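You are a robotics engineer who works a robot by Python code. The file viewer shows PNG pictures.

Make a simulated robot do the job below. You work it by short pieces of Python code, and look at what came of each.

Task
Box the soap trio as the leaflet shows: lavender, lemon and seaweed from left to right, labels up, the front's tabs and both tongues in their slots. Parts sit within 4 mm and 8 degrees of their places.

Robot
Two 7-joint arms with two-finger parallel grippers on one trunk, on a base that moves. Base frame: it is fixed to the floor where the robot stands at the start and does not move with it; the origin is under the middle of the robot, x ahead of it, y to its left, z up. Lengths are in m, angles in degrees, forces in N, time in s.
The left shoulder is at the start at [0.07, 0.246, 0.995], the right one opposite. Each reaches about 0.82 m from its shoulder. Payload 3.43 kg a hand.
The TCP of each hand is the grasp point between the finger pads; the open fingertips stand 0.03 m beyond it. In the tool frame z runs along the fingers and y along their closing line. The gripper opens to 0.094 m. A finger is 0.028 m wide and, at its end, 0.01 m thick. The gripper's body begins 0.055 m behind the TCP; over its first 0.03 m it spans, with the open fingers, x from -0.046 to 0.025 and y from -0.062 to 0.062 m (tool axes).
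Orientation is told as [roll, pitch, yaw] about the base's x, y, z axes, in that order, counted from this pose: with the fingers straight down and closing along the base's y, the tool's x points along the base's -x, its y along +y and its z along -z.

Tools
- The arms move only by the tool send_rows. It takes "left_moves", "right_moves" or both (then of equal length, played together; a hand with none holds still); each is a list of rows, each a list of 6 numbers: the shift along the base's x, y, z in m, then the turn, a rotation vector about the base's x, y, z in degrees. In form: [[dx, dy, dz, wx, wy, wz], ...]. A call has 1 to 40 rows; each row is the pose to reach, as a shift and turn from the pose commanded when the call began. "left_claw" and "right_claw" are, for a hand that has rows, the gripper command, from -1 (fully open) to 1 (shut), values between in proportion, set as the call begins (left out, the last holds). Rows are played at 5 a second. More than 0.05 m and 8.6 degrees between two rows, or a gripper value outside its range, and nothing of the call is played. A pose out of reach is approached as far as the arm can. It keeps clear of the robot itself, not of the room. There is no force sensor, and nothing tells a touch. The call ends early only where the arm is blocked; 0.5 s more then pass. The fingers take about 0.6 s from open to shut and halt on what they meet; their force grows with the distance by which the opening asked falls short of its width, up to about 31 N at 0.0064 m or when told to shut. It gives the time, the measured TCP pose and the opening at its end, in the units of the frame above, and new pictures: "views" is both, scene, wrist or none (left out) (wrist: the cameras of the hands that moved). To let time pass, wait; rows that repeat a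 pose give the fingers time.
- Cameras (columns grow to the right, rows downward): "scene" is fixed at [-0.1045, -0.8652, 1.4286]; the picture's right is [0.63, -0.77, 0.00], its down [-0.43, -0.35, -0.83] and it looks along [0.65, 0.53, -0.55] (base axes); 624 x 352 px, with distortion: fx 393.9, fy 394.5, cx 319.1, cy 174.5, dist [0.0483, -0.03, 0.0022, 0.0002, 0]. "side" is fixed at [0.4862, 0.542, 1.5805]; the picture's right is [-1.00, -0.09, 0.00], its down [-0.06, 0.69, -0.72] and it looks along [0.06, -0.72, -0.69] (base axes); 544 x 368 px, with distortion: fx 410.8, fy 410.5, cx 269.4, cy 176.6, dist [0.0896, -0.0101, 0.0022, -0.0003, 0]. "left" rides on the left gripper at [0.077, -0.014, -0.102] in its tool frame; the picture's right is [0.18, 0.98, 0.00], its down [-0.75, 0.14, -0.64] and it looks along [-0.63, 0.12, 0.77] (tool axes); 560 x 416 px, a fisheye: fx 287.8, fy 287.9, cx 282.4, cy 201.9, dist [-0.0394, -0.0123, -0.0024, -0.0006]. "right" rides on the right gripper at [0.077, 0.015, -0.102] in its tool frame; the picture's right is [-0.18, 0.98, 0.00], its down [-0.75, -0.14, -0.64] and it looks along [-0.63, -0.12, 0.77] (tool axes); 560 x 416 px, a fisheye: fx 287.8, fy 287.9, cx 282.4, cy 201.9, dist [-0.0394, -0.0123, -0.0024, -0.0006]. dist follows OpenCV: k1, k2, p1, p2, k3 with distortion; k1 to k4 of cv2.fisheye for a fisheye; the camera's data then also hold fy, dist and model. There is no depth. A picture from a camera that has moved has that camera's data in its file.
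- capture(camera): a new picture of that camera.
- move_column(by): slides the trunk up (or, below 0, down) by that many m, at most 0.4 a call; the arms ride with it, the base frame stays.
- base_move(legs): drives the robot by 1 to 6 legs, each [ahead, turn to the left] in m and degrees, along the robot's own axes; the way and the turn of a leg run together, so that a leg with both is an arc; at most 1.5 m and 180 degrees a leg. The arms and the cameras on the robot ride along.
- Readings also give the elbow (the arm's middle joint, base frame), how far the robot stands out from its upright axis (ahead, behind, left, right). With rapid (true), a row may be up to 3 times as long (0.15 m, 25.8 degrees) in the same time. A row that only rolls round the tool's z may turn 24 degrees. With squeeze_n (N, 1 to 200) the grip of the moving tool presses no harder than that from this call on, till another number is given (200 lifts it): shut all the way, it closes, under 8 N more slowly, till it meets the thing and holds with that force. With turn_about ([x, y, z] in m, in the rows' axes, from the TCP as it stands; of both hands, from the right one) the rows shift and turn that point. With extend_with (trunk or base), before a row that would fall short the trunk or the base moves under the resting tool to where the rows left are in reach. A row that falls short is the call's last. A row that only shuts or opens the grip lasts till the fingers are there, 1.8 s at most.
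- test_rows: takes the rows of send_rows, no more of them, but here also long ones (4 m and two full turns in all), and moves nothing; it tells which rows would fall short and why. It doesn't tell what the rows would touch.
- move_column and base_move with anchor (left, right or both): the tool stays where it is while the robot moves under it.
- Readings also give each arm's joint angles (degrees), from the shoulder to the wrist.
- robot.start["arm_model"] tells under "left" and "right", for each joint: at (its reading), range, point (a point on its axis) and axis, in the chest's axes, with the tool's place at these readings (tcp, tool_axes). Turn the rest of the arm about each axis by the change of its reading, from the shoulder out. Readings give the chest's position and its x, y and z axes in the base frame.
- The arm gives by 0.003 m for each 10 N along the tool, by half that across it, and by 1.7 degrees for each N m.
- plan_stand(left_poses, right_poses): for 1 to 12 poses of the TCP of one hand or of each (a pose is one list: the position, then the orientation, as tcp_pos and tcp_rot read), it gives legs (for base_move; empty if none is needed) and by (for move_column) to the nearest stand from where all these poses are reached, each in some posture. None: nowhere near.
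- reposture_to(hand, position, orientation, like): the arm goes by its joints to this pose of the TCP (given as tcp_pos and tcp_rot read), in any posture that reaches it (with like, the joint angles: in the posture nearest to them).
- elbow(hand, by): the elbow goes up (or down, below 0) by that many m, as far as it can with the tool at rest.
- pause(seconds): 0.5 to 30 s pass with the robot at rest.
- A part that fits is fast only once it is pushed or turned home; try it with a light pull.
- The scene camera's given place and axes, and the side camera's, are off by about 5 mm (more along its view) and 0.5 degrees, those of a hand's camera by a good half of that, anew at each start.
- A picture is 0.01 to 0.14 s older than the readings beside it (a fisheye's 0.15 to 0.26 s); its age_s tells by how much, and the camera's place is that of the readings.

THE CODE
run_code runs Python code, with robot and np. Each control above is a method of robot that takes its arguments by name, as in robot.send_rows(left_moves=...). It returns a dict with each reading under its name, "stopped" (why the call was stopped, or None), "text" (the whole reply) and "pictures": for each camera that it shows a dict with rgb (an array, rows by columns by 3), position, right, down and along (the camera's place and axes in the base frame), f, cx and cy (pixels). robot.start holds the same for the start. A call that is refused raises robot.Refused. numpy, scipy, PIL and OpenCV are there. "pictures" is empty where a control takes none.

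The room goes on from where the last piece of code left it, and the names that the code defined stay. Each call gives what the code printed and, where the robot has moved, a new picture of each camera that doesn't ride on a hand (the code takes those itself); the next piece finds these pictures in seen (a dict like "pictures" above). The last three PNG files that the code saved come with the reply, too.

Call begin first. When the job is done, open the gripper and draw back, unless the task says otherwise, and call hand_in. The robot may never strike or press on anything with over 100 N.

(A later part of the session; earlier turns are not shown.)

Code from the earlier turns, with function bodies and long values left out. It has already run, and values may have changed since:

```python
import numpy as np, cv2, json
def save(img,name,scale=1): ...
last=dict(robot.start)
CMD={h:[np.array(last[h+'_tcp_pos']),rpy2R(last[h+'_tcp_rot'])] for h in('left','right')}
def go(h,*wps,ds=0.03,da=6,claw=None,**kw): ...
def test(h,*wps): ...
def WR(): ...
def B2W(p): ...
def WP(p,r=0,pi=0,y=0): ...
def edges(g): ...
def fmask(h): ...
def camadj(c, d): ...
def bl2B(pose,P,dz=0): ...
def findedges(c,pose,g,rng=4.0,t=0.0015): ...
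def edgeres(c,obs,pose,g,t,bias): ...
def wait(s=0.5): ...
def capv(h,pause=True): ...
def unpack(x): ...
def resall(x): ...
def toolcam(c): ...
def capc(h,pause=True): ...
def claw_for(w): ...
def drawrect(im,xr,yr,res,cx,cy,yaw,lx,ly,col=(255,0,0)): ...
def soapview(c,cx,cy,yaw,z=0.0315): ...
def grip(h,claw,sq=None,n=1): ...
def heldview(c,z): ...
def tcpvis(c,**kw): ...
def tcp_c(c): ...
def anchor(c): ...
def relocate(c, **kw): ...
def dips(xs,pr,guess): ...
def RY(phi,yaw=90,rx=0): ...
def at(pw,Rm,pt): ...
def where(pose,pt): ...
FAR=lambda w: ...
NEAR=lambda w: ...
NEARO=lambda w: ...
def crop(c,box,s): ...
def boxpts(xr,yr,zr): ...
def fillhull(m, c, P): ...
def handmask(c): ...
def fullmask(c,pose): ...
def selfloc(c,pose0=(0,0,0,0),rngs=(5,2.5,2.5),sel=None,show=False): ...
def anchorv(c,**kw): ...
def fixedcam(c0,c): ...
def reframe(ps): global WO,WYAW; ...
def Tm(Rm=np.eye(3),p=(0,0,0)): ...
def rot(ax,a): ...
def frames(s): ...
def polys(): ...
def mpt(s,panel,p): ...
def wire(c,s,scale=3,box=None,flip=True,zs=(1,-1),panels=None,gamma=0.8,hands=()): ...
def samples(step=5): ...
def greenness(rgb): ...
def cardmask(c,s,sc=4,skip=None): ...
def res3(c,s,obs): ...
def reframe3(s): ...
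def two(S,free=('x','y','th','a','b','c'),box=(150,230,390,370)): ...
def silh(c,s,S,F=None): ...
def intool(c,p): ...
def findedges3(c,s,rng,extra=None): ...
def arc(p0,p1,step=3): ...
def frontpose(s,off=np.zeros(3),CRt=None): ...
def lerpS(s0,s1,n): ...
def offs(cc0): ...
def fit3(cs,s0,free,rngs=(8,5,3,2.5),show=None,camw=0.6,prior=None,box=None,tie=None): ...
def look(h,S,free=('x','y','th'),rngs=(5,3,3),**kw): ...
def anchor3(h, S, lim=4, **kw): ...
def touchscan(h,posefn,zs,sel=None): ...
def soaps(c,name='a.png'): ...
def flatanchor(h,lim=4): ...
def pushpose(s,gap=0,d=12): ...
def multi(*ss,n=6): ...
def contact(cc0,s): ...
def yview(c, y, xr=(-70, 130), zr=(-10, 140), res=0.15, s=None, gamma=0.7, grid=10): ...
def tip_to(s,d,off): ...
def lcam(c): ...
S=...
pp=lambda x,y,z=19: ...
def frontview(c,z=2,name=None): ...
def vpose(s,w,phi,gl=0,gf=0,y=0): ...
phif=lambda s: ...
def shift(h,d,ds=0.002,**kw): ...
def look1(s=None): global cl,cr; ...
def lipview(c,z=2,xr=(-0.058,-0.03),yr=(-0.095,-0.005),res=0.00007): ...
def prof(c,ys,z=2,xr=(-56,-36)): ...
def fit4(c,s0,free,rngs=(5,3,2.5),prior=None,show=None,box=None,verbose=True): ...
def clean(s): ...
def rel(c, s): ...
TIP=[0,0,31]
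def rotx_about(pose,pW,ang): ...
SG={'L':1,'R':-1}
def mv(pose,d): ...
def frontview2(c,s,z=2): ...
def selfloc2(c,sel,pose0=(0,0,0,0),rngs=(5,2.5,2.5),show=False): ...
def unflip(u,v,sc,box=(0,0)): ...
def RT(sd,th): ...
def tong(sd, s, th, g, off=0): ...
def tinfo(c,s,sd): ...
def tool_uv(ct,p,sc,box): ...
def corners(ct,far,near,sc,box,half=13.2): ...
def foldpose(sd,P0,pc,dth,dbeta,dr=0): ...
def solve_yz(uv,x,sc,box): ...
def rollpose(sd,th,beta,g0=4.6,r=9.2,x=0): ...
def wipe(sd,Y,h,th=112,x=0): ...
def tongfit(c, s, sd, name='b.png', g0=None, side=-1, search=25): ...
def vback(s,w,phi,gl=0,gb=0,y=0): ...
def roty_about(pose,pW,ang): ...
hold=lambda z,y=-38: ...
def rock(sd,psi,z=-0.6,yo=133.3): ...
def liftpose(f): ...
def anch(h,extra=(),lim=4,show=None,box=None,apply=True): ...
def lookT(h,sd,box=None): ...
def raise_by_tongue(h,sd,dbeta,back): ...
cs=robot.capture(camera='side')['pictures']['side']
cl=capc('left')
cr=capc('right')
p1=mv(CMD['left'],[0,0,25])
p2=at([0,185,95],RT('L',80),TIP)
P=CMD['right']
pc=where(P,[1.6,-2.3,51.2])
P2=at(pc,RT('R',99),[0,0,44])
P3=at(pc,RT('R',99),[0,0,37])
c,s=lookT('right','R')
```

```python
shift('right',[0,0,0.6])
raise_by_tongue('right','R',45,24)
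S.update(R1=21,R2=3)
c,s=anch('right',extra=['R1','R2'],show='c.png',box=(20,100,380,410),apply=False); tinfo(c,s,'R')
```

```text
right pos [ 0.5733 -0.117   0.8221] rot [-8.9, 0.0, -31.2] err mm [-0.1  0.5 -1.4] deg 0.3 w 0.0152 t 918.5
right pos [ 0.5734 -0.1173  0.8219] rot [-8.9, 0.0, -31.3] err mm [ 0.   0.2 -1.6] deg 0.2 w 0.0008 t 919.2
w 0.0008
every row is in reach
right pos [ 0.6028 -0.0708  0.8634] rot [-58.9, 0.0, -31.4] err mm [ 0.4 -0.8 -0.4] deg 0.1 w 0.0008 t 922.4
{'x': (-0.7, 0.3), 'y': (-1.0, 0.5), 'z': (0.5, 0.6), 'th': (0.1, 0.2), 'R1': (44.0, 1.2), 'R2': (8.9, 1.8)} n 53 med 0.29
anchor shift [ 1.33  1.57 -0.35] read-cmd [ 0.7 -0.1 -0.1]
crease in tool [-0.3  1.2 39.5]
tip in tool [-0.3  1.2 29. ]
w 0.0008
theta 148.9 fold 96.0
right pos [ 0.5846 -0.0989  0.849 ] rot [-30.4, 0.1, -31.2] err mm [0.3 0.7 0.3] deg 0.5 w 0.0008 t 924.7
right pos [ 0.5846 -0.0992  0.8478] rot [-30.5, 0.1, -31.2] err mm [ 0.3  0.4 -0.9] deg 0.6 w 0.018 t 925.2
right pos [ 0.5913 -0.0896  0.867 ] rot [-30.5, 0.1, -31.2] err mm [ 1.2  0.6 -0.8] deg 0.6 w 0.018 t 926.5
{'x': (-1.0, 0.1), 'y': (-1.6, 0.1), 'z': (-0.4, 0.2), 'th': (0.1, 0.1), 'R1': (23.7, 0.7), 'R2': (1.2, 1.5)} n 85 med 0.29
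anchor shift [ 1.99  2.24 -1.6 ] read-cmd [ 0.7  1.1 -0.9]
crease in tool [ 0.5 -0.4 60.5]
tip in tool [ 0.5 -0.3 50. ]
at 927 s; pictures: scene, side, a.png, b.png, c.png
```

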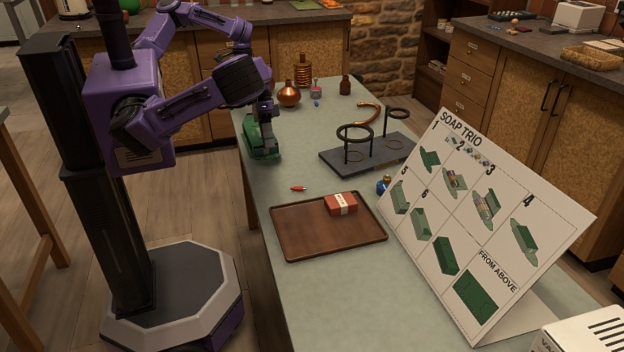

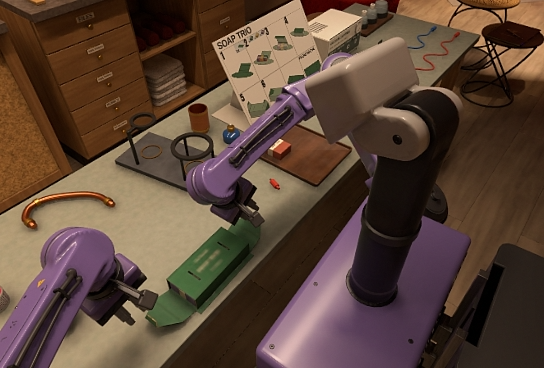

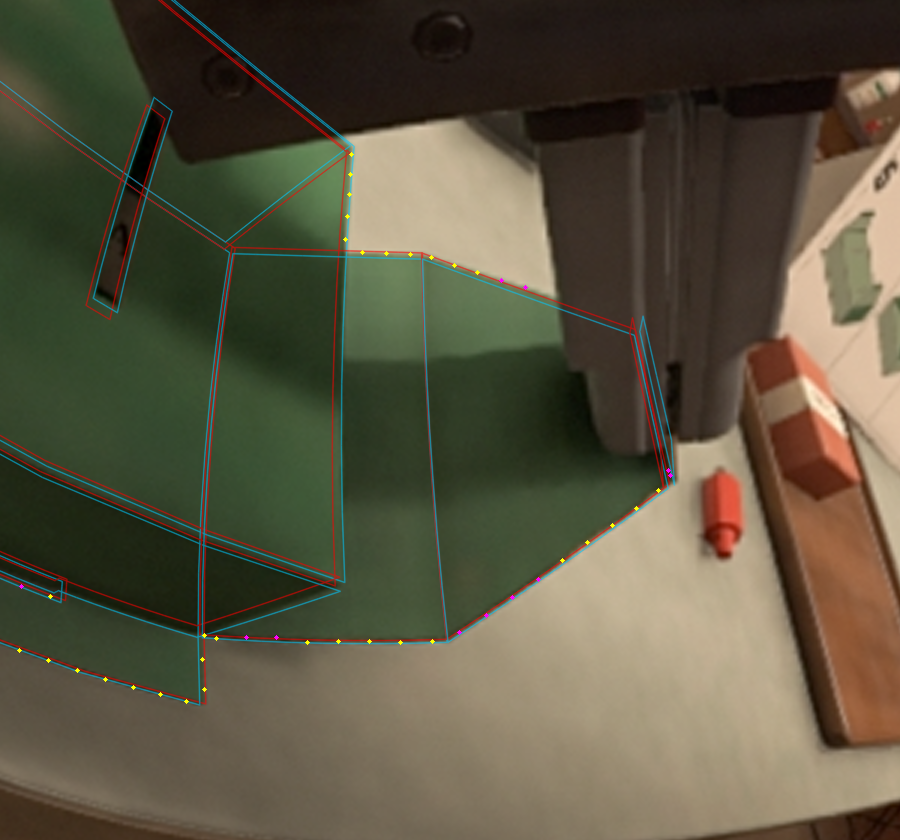

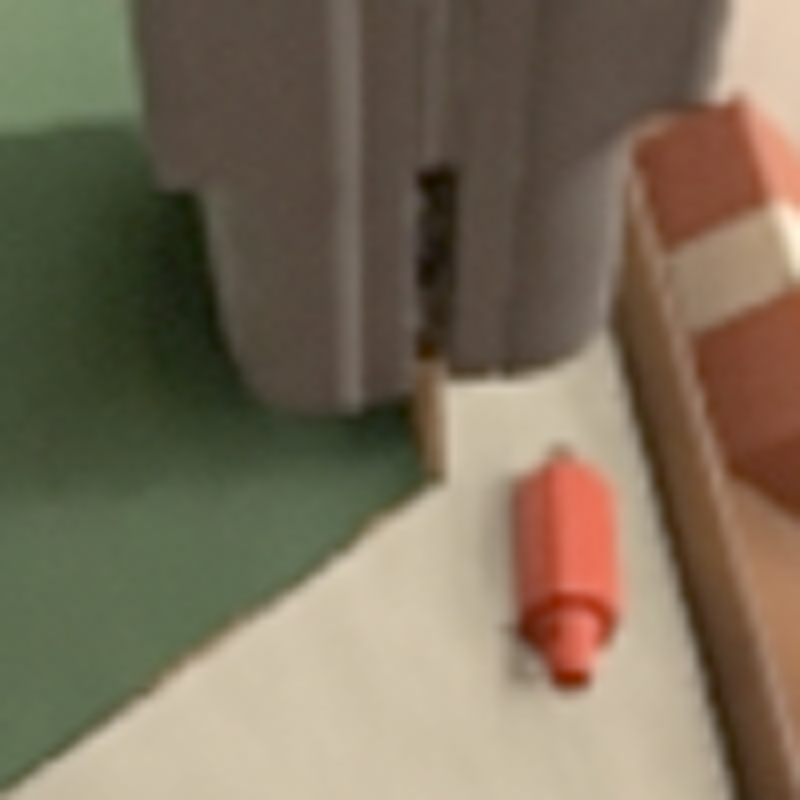

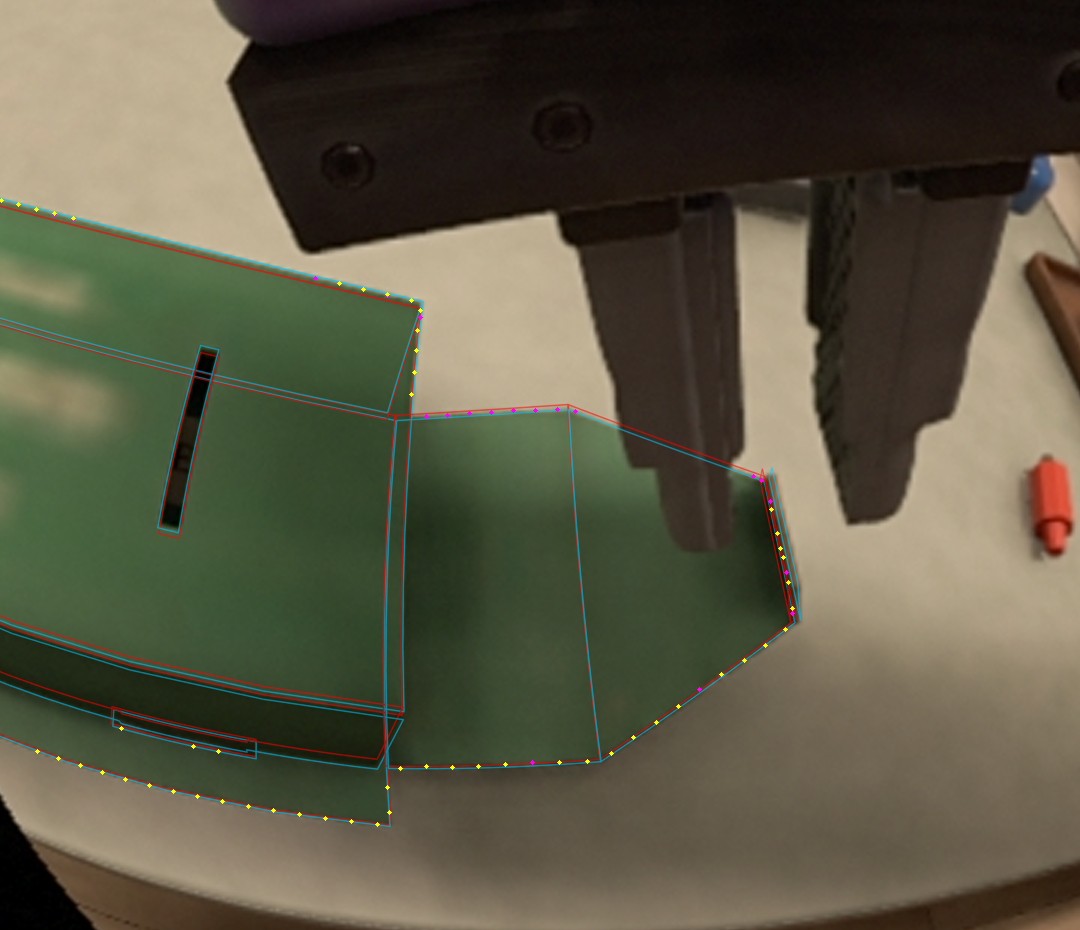

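```python
S.update(R1=23.5,R2=1.5)
p1=mv(CMD['right'],[0,0,25]); p2=at([0,-190,100],RT('R',80),TIP)
go('right',p1,p2,ds=0.015,da=5)
print({k:v for k,v in last.items() if k not in('pictures','text')})
def padtip(sd,u,z,th,w,x=0): return at([x,SG[sd]*u,z],RT(sd,th),[0,SG[sd]*w/2,31])
for h,sd in(('right','R'),('left','L')):
    for th in(30,40):
        print(h,th); test(h,padtip(sd,185,60,th,40),padtip(sd,178,30,th,40),padtip(sd,157,25,th,40))
```

```text
right pos [ 0.5594 -0.1419  0.9095] rot [9.8, -0.3, -31.5] err mm [-0.9  0.  -0.1] deg 0.4 w 0.018 t 929.4
{'stopped': None, 'time': 929.4, 'left_tcp_pos': [0.7609, 0.1868, 0.904], 'left_tcp_rot': [-10.0, 0.1, -31.7], 'left_width': 0.0181, 'left_joint angles': [134.3, 57.7, 59.4, 123.6, -34.1, -91.5, 83.7], 'left_elbow': [0.7469, 0.55, 1.1096], 'right_tcp_pos': [0.5594, -0.1419, 0.9095], 'right_tcp_rot': [9.8, -0.3, -31.5], 'right_width': 0.018, 'right_joint angles': [115.8, 69.2, 81.0, 125.8, -34.5, -107.3, 92.2], 'right_elbow': [0.2307, -0.2901, 1.0498], 'trunk travel left (down, up)': [-0.576, 0.264], 'robot x, y, heading': [0.3258, 0.2438, -30.5], 'stands out': [0.459, 0.272, 0.551, 0.575], 'chest position': [0.326, 0.2417, 0.9959], 'chest axes': [[0.8619, -0.5071, 0.0001], [0.5071, 0.8619, 0.0006], [-0.0004, -0.0005, 1.0]], 'arm_model': {'left': {'at': [161.98, 11.05, 20.21, 83.7, 14.41, -99.7, 49.24], 'range': [[-66.0, 170.0], [-23.0, 147.0], [-147.0, 147.0], [2.0, 144.0], [-164.0, 164.0], [-164.0, 164.0], [-172.0, 172.0]], 'point': [[0.0699, 0.1771, 0.0001], [0.0699, 0.2463, 0.0001], [0.0962, 0.263, 0.0811], [0.1848, 0.2917, 0.2636], [0.2915, 0.2647, 0.2786], [0.5054, 0.1928, 0.2506], [0.5055, 0.1928, 0.1956]], 'axis': [[0.0, -1.0, 0.0], [-0.951, 0.0, 0.3092], [-0.3034, -0.1917, -0.9334], [0.2729, 0.921, -0.2779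], [-0.9407, 0.316, 0.1234], [-0.656, -0.5654, 0.5], [-0.0004, 0.0002, 1.0]], 'slides': [False, False, False, False, False, False, False], 'tcp': [0.5055, 0.1928, 0.0606], 'tool_axes': [[-1.0, -0.0002, -0.0004], [-0.0002, 1.0, -0.0002], [0.0004, -0.0002, -1.0]]}, 'right': {'at': [169.6, 36.57, 41.99, 109.55, 0.57, -107.66, 79.17], 'range': [[-66.0, 170.0], [-23.0, 147.0], [-147.0, 147.0], [2.0, 144.0], [-164.0, 164.0], [-164.0, 164.0], [-172.0, 172.0]], 'point': [[0.0699, -0.177, 0.0001], [0.0699, -0.2463, 0.0001], [0.0825, -0.298, 0.0687], [0.1357, -0.4028, 0.2365], [0.2235, -0.3386, 0.2588], [0.3845, -0.1781, 0.254], [0.3846, -0.178, 0.199]], 'axis': [[0.0, -1.0, 0.0], [0.9836, 0.0, -0.1804], [0.1449, -0.5958, 0.7899], [-0.5782, 0.5969, 0.5563], [0.7082, 0.7057, -0.0213], [0.8513, -0.1606, -0.4995], [0.001, 0.0011, -1.0]], 'slides': [False, False, False, False, False, False, False], 'tcp': [0.3847, -0.1779, 0.064], 'tool_axes': [[-1.0, -0.0018, -0.001], [-0.0018, 1.0, 0.0011], [0.001, 0.0011, -1.0]]}}, "right joints allow a turn about the tool's z of": [110.0, -300.0], "left joints allow a turn about the tool's z of": [310.0, -130.0], 'right hand out of reach, approached as far as the arm can': 'row 5 (row 5: joint 4 at its end (1 is at the shoulder); short by 0.005 m and 3.0 degrees)'}
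right 30
every row is in reach
right 40
every row is in reach
left 30
every row is in reach
left 40
every row is in reach
at 929 s; pictures: scene, side
```

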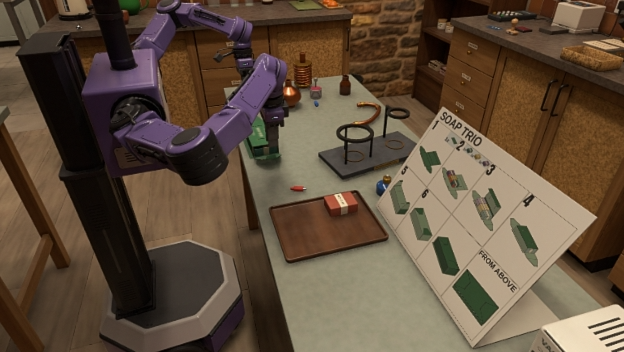

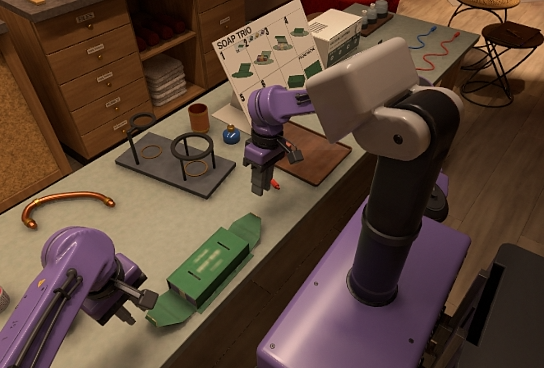

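```python
go('right',padtip('R',190,65,40,40),ds=0.015,da=6,claw=claw_for(0.040))
go('right',padtip('R',178,30,40,40),ds=0.008,da=6)
c,s=anch('right',extra=['R1','R2'],show='a.png',box=(0,60,460,410),apply=False); tinfo(c,s,'R')
print(last['right_elbow'],(B2W(last['right_elbow'])*1e3).round(0))
```

```text
right pos [ 0.5578 -0.1469  0.8791] rot [50.0, -0.3, -31.3] err mm [ 0.4 -0.3 -0.3] deg 0.3 w 0.04 t 931.2
right pos [ 0.5642 -0.1358  0.8446] rot [50.0, -0.2, -31.3] err mm [0.5 0.6 0.2] deg 0.3 w 0.04 t 932.5
{'x': (-1.8, 0.1), 'y': (-0.2, 0.2), 'z': (0.2, 0.1), 'th': (0.0, 0.0), 'R1': (23.6, 0.3), 'R2': (-0.3, 0.6)} n 201 med 0.32
anchor shift [ 1.81  0.75 -1.01] read-cmd [-0.1  0.7  0. ]
crease in tool [ 1.8 -8.1 37.2]
tip in tool [ 1.8  2.1 35.3]
[0.1528, -0.2784, 0.992] [-276. -524.  213.]
at 933 s; pictures: scene, side, a.png
```

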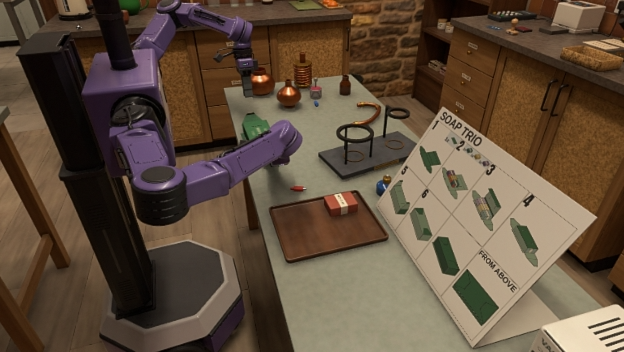

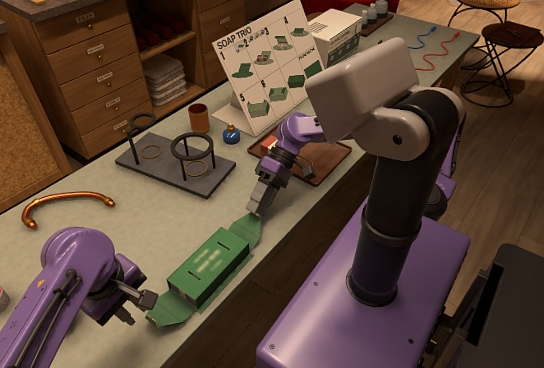

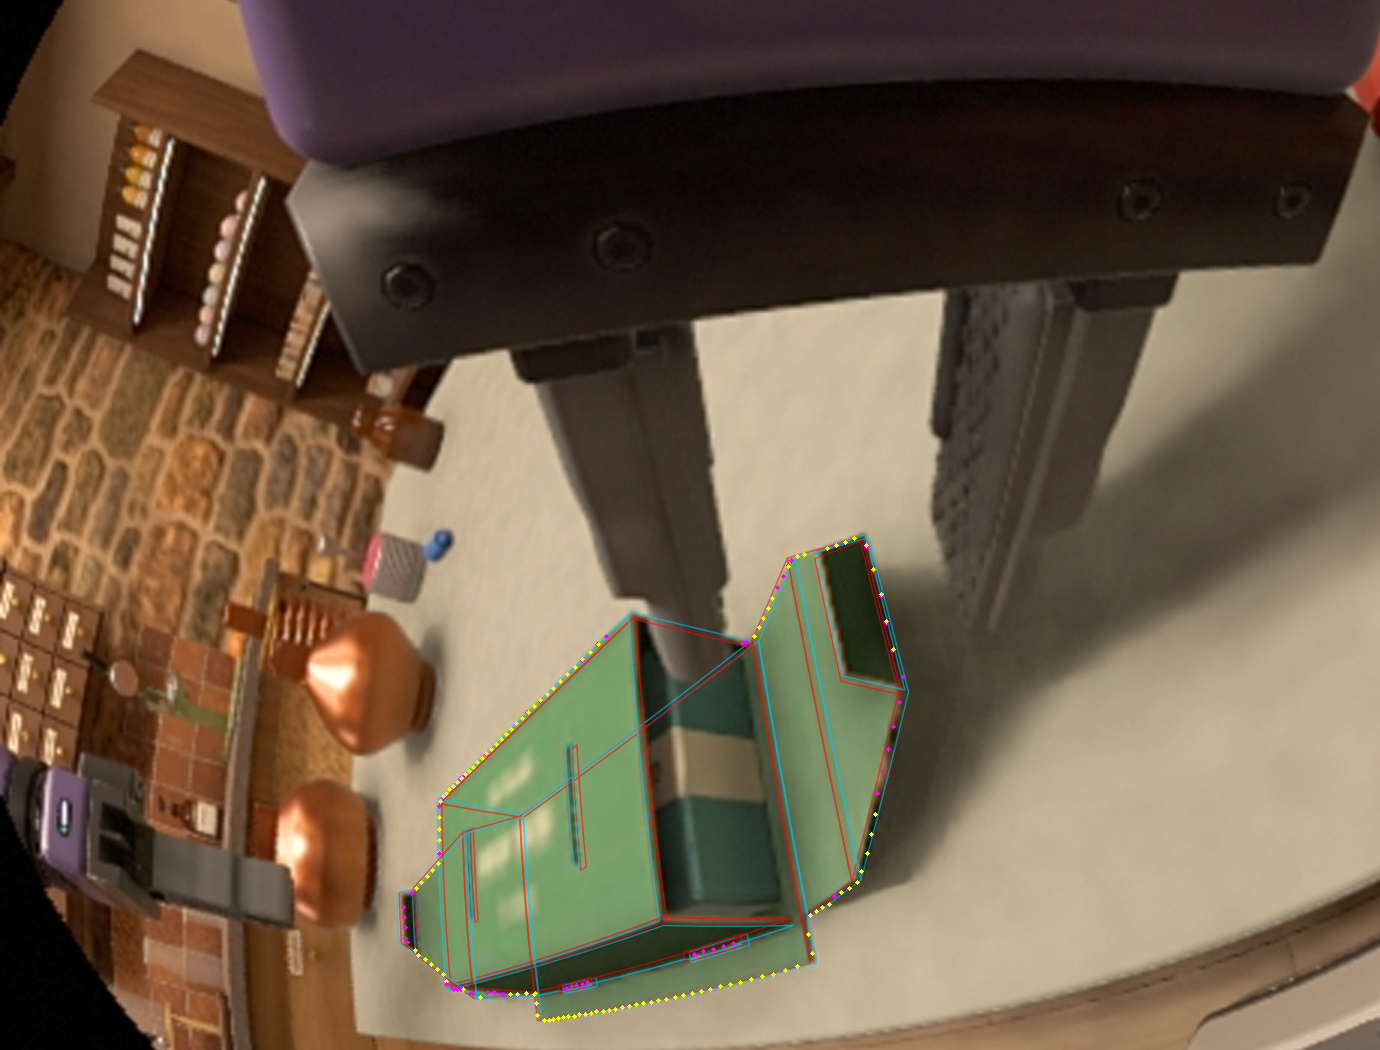

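```python
CMD['right'][0]=CMD['right'][0]+WR()@np.array([1.8,0.75,-1.0])/1e3
def arcp(sd,g,th=40,w=40,rho=70): return padtip(sd,88.88+rho*np.cos(np.radians(g)),1+rho*np.sin(np.radians(g)),th,w)
go('right',padtip('R',170,21,40,40),arcp('R',16),ds=0.005,da=6)
go('right',*[arcp('R',g) for g in np.arange(18,56,3)],ds=0.006,da=6)
S.update(R1=51,R2=8)
c,s=anch('right',extra=['R1','R2'],show='a.png',box=(60,130,460,410),apply=False); tinfo(c,s,'R')
```

```text
right pos [ 0.5721 -0.1171  0.8339] rot [49.8, -0.2, -31.2] err mm [-3.   0.7 -0.8] deg 0.4 w 0.04 t 934.7
right pos [ 0.5858 -0.0946  0.8712] rot [49.8, -0.2, -31.3] err mm [-2.9  0.9 -0.8] deg 0.3 w 0.04 t 937.6
{'x': (-2.2, 0.1), 'y': (-0.3, 0.2), 'z': (-0.1, 0.1), 'th': (0.1, 0.0), 'R1': (54.7, 0.5), 'R2': (-0.2, 1.0)} n 164 med 0.38
anchor shift [-0.44 -0.33 -0.51] read-cmd [-3.  -0.8 -0.7]
crease in tool [ -0.4 -15.4  18.7]
tip in tool [-0.4 -5.6 22.3]
at 938 s; pictures: scene, side, a.png
```

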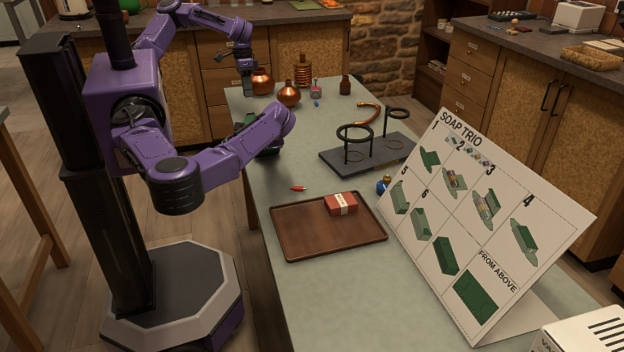

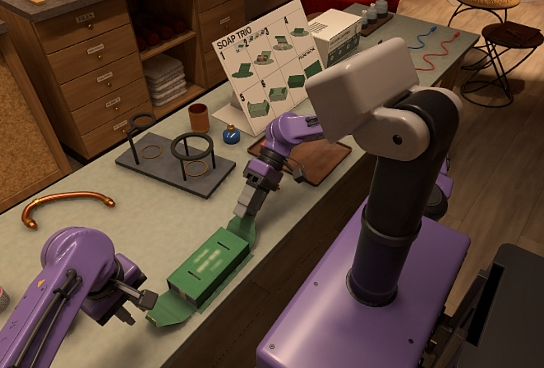

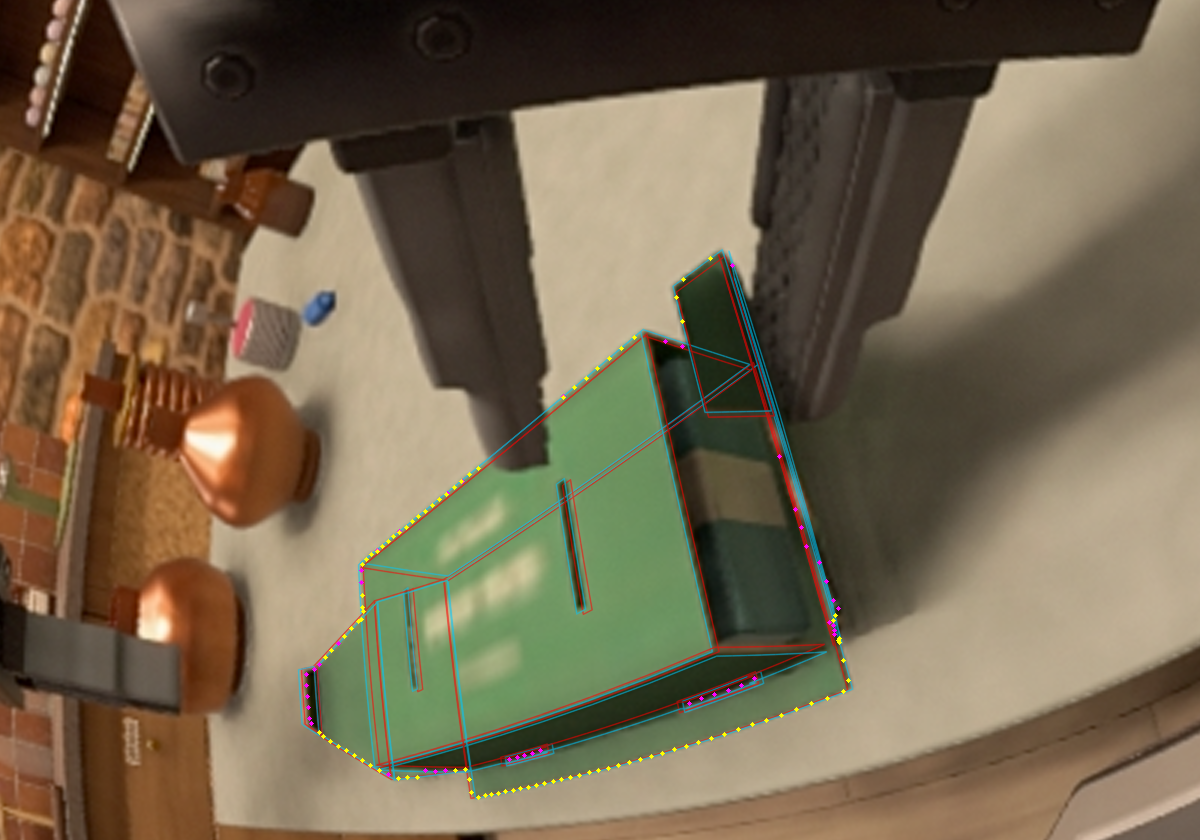

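```python
go('right',*[arcp('R',g) for g in np.arange(57,88,3)],ds=0.006,da=6)
S.update(R1=85,R2=6)
c,s=anch('right',extra=['R1','R2'],show='a.png',box=(100,180,420,416),apply=False); tinfo(c,s,'R')
c2=dict(c); c2['rgb']=(255*(c['rgb']/255.)**0.6).astype(np.uint8)
save(crop(c2,(200,220,360,400),6),'b.png')
```

```text
right pos [ 0.6062 -0.0625  0.885 ] rot [49.8, -0.2, -31.3] err mm [-2.1  1.  -0.3] deg 0.3 w 0.0399 t 940.6
{'x': (-4.2, 0.1), 'y': (-5.2, 0.1), 'z': (9.6, 0.2), 'th': (0.3, 0.1), 'R1': (68.0, 0.4), 'R2': (52.1, 0.9)} n 129 med 0.18
anchor shift [  1.72   4.06 -11.38] read-cmd [-2.3 -0.3 -0.3]
crease in tool [ 1.8 -4.6 24.7]
tip in tool [ 1.8 -3.9 35.1]
at 941 s; pictures: scene, side, a.png, b.png
```

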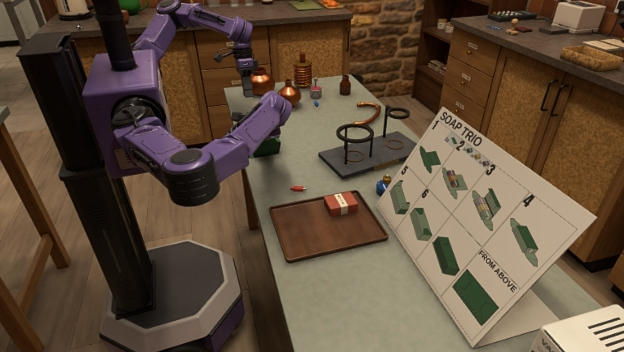

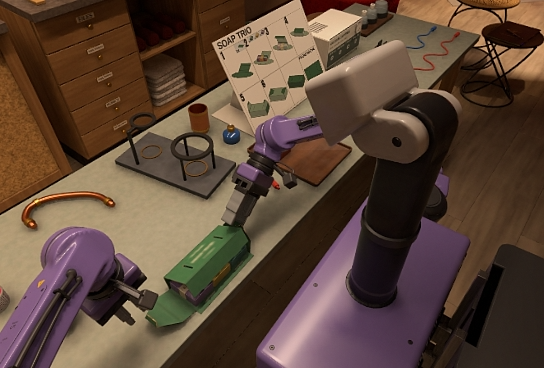

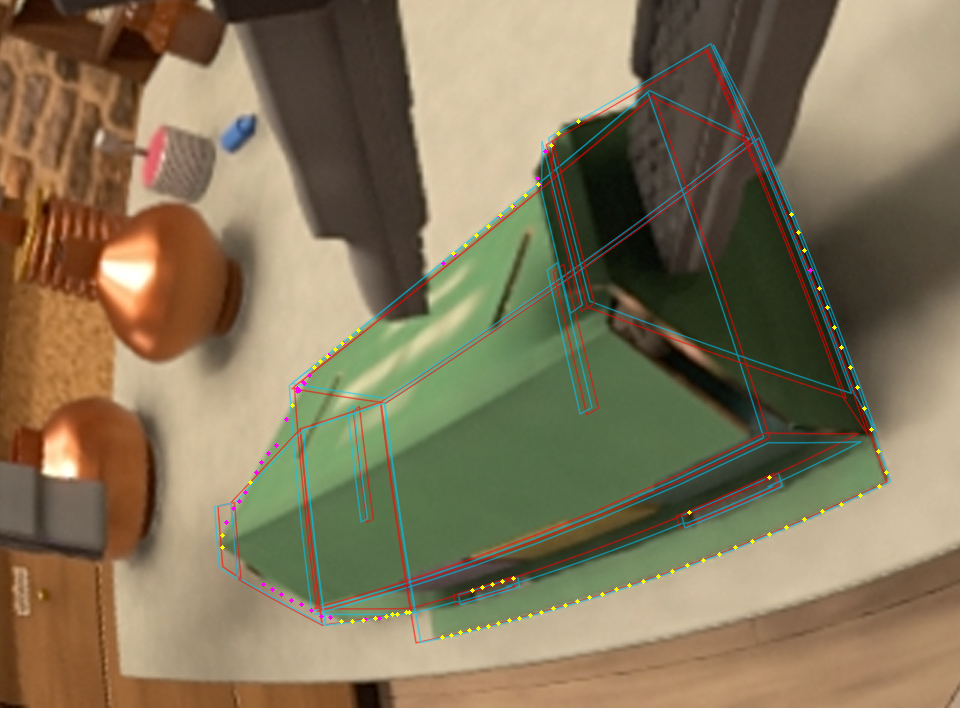

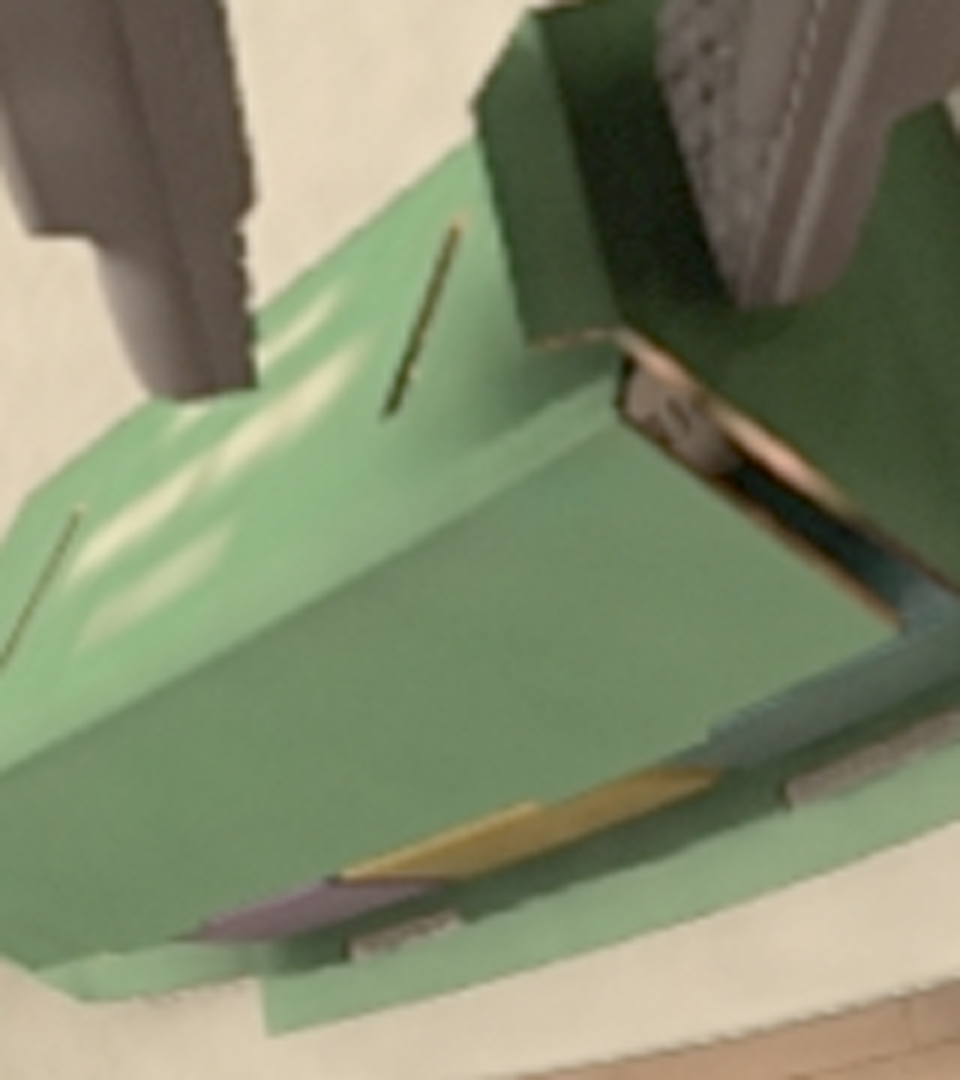

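```python
S.update(a=75,b=70,c=90,R1=85,R2=5)
cr=capc('right')
s=fit4(cr,dict(S,x=-2),['x','y','z','th','a','b','c','R1','R2'],rngs=(9,6,4,3,2.5),show='a.png',box=(100,180,420,416))
cl=capc('left')
s2=fit4(cl,S,['x','y','z','th','a','b','c','L1','L2'],rngs=(9,6,4,3,2.5),show='b.png',box=(200,130,560,416))
cs=robot.capture(camera='side')['pictures']['side']; save(cv2.resize((255*(cs['rgb'][200:340,130:290]/255.)**0.6).astype(np.uint8),None,fx=6,fy=6,interpolation=cv2.INTER_CUBIC),'c.png')
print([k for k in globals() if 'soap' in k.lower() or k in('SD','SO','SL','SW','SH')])
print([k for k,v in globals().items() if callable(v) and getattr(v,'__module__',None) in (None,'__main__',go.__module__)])
```

```text
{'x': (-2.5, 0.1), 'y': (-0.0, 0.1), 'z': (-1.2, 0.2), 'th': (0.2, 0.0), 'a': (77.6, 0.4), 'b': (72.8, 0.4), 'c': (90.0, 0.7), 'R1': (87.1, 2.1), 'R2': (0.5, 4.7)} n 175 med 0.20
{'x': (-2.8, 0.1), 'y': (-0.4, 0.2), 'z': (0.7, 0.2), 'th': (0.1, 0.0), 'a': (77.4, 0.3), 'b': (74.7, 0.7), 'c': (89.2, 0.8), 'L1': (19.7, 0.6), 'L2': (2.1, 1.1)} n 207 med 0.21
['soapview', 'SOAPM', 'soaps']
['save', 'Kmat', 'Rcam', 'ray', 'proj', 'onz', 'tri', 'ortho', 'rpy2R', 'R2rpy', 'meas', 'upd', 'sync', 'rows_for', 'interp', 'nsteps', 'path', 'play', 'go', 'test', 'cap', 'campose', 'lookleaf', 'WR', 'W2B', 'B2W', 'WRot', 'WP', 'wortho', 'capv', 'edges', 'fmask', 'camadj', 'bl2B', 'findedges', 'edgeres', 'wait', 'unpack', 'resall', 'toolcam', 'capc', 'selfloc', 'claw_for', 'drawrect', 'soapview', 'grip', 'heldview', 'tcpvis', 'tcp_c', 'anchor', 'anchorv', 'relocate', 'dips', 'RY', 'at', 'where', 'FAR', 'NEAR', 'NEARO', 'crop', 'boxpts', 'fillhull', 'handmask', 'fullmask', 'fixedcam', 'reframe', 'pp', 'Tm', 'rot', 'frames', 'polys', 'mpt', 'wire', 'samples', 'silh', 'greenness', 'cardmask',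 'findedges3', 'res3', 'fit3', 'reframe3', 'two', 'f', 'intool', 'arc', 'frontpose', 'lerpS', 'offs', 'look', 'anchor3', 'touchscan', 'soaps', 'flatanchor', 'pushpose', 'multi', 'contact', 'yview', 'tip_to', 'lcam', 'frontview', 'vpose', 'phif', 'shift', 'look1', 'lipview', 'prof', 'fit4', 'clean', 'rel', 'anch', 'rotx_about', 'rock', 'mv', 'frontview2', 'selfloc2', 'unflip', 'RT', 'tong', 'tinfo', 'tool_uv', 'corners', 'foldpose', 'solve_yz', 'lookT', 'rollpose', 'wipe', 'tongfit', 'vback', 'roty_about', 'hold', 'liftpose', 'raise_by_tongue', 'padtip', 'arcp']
at 942 s; pictures: scene, side, a.png, b.png, c.png
```

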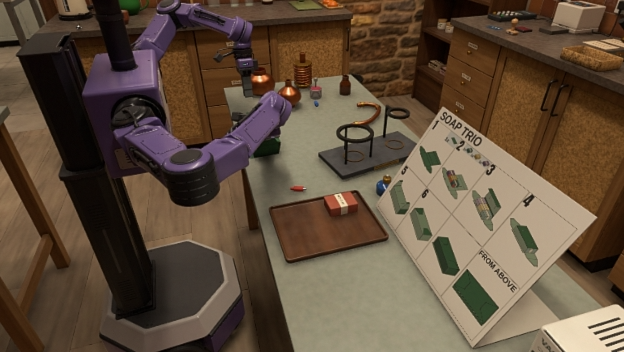

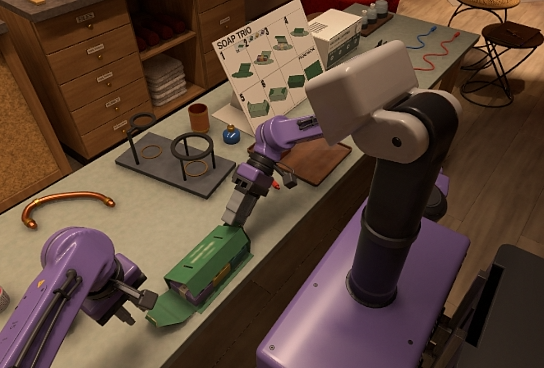

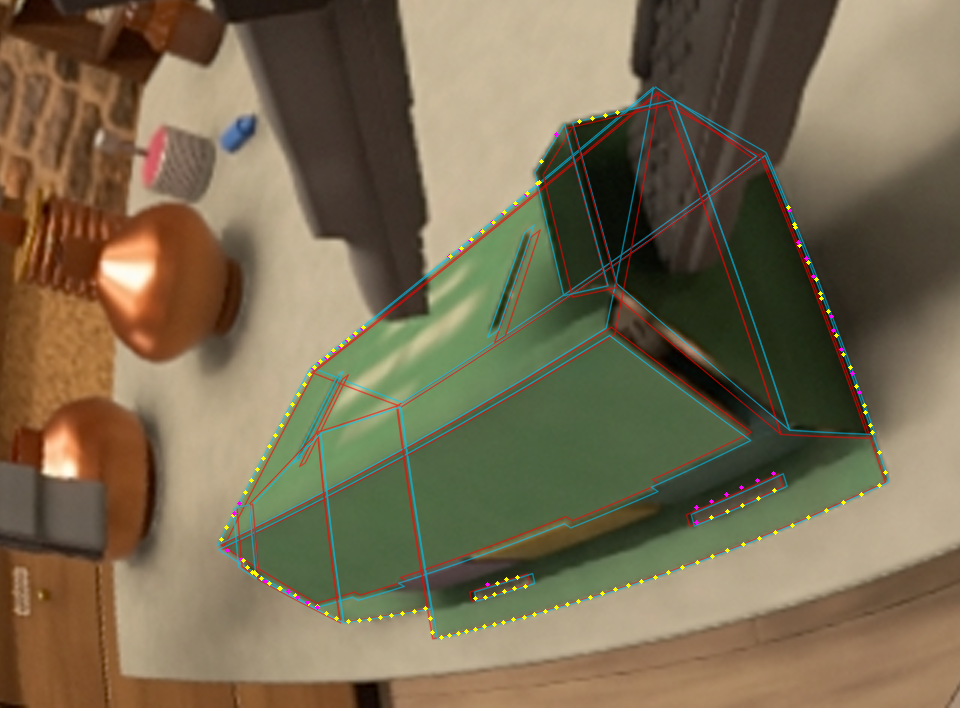

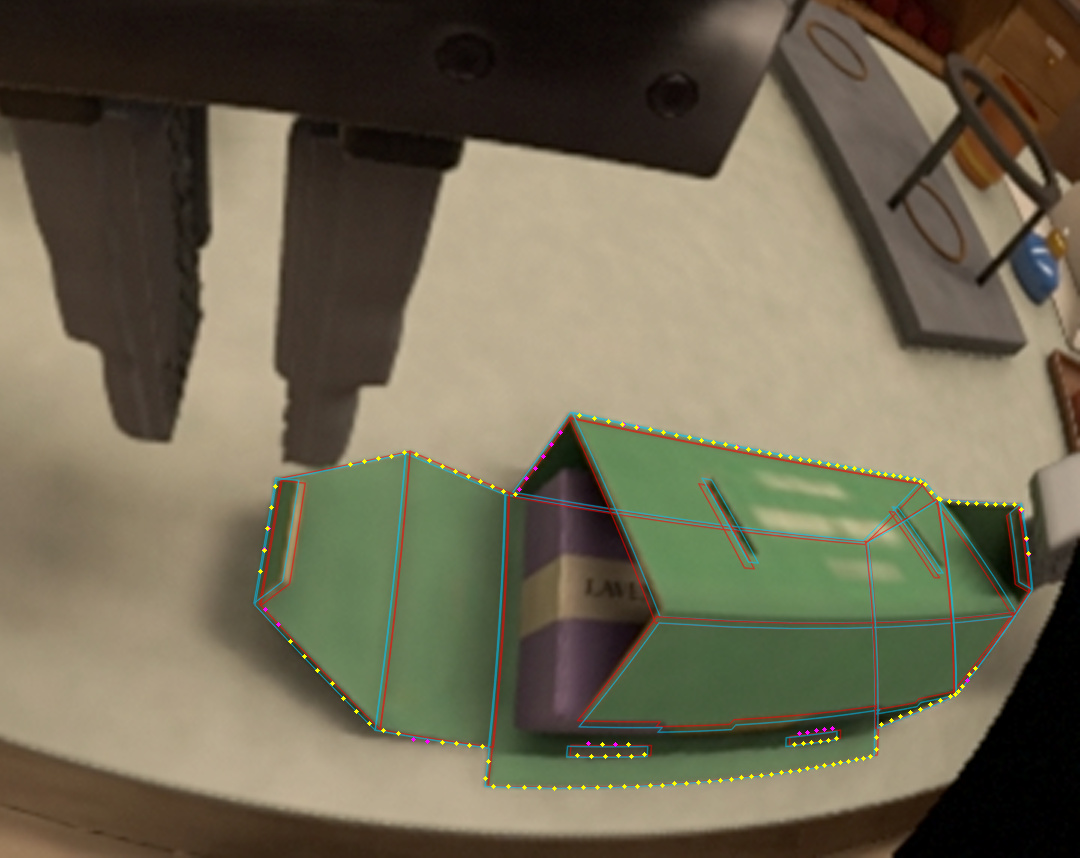

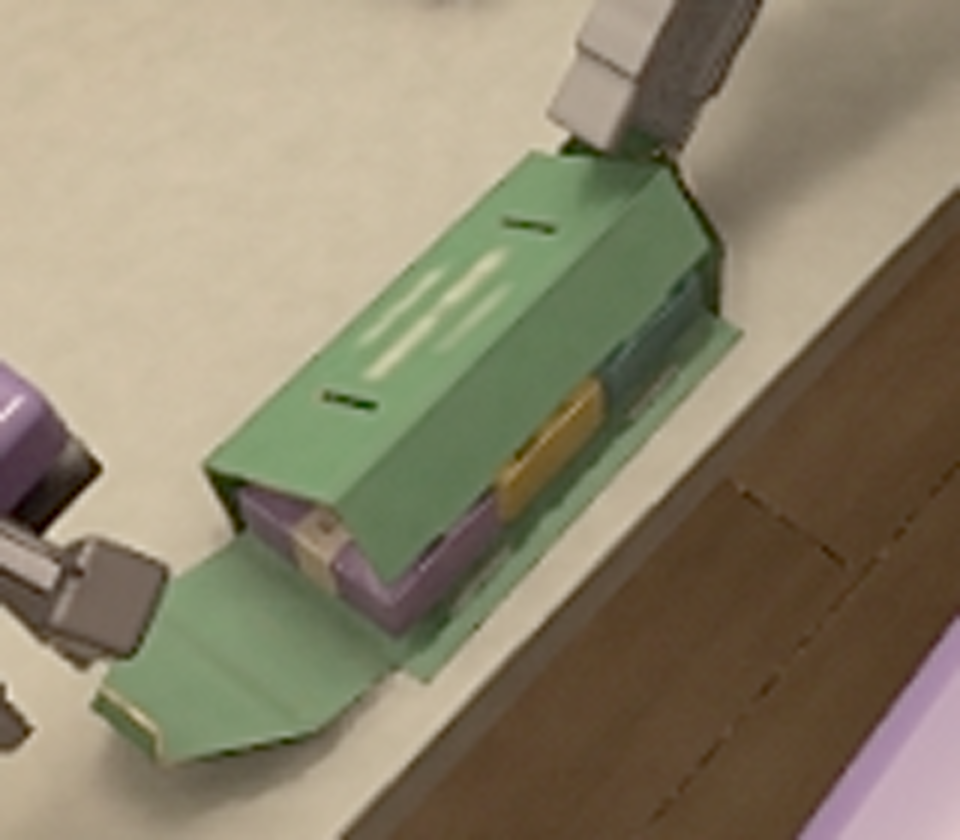

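```python
S.update(a=77.5,b=73.5,c=90,L1=19.7,L2=2)
go('right',*[arcp('R',g) for g in np.arange(84,53,-3)],ds=0.008,da=6)
go('right',padtip('R',150,80,40,40),padtip('R',160,120,60,40),ds=0.012,da=6)
S.update(R1=68,R2=0)
c,s=anch('right',extra=['R1','R2','a','b'],show='a.png',box=(60,130,460,410),apply=False)
go('left',padtip('L',190,65,45,40),ds=0.015,da=6,claw=claw_for(0.040))
go('left',padtip('L',180,30,40,40),ds=0.008,da=6)
c,s=anch('left',extra=['L1','L2'],show='b.png',box=(100,100,560,416),apply=False); tinfo(c,s,'L')
```

```text
right pos [ 0.5883 -0.0951  0.8721] rot [49.8, -0.2, -31.3] err mm [-0.4  0.4  0.1] deg 0.3 w 0.0399 t 944.7
right pos [ 0.5757 -0.1089  0.9359] rot [29.9, -0.2, -31.5] err mm [-4.   1.3 -0.1] deg 0.2 w 0.0399 t 946.6
{'x': (-0.8, 0.1), 'y': (6.3, 0.3), 'z': (-6.0, 0.4), 'th': (0.0, 0.1), 'R1': (66.7, 5.5), 'R2': (-0.7, 11.2), 'a': (69.9, 0.4), 'b': (80.8, 0.5)} n 169 med 0.19
anchor shift [-0.83 -6.85  4.8 ] read-cmd [-4.  -0.7 -0.2]
left pos [0.7655 0.1946 0.8791] rot [-45.2, -0.2, -31.7] err mm [ 0.   1.1 -1.1] deg 0.4 w 0.04 t 948.8
left pos [0.7609 0.1875 0.8427] rot [-50.1, 0.1, -31.8] err mm [-1.  -0.1 -1.7] deg 0.4 w 0.04 t 950.3
{'x': (-1.5, 0.1), 'y': (0.1, 0.2), 'z': (1.1, 0.1), 'th': (0.2, 0.0), 'L1': (20.4, 0.3), 'L2': (0.4, 0.6)} n 209 med 0.30
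anchor shift [ 2.32  1.43 -1.52] read-cmd [-0.8 -0.6 -1.4]
crease in tool [ 2.1  9.2 41.4]
tip in tool [ 2.1 -0.8 38.3]
at 951 s; pictures: scene, side, a.png, b.png
```

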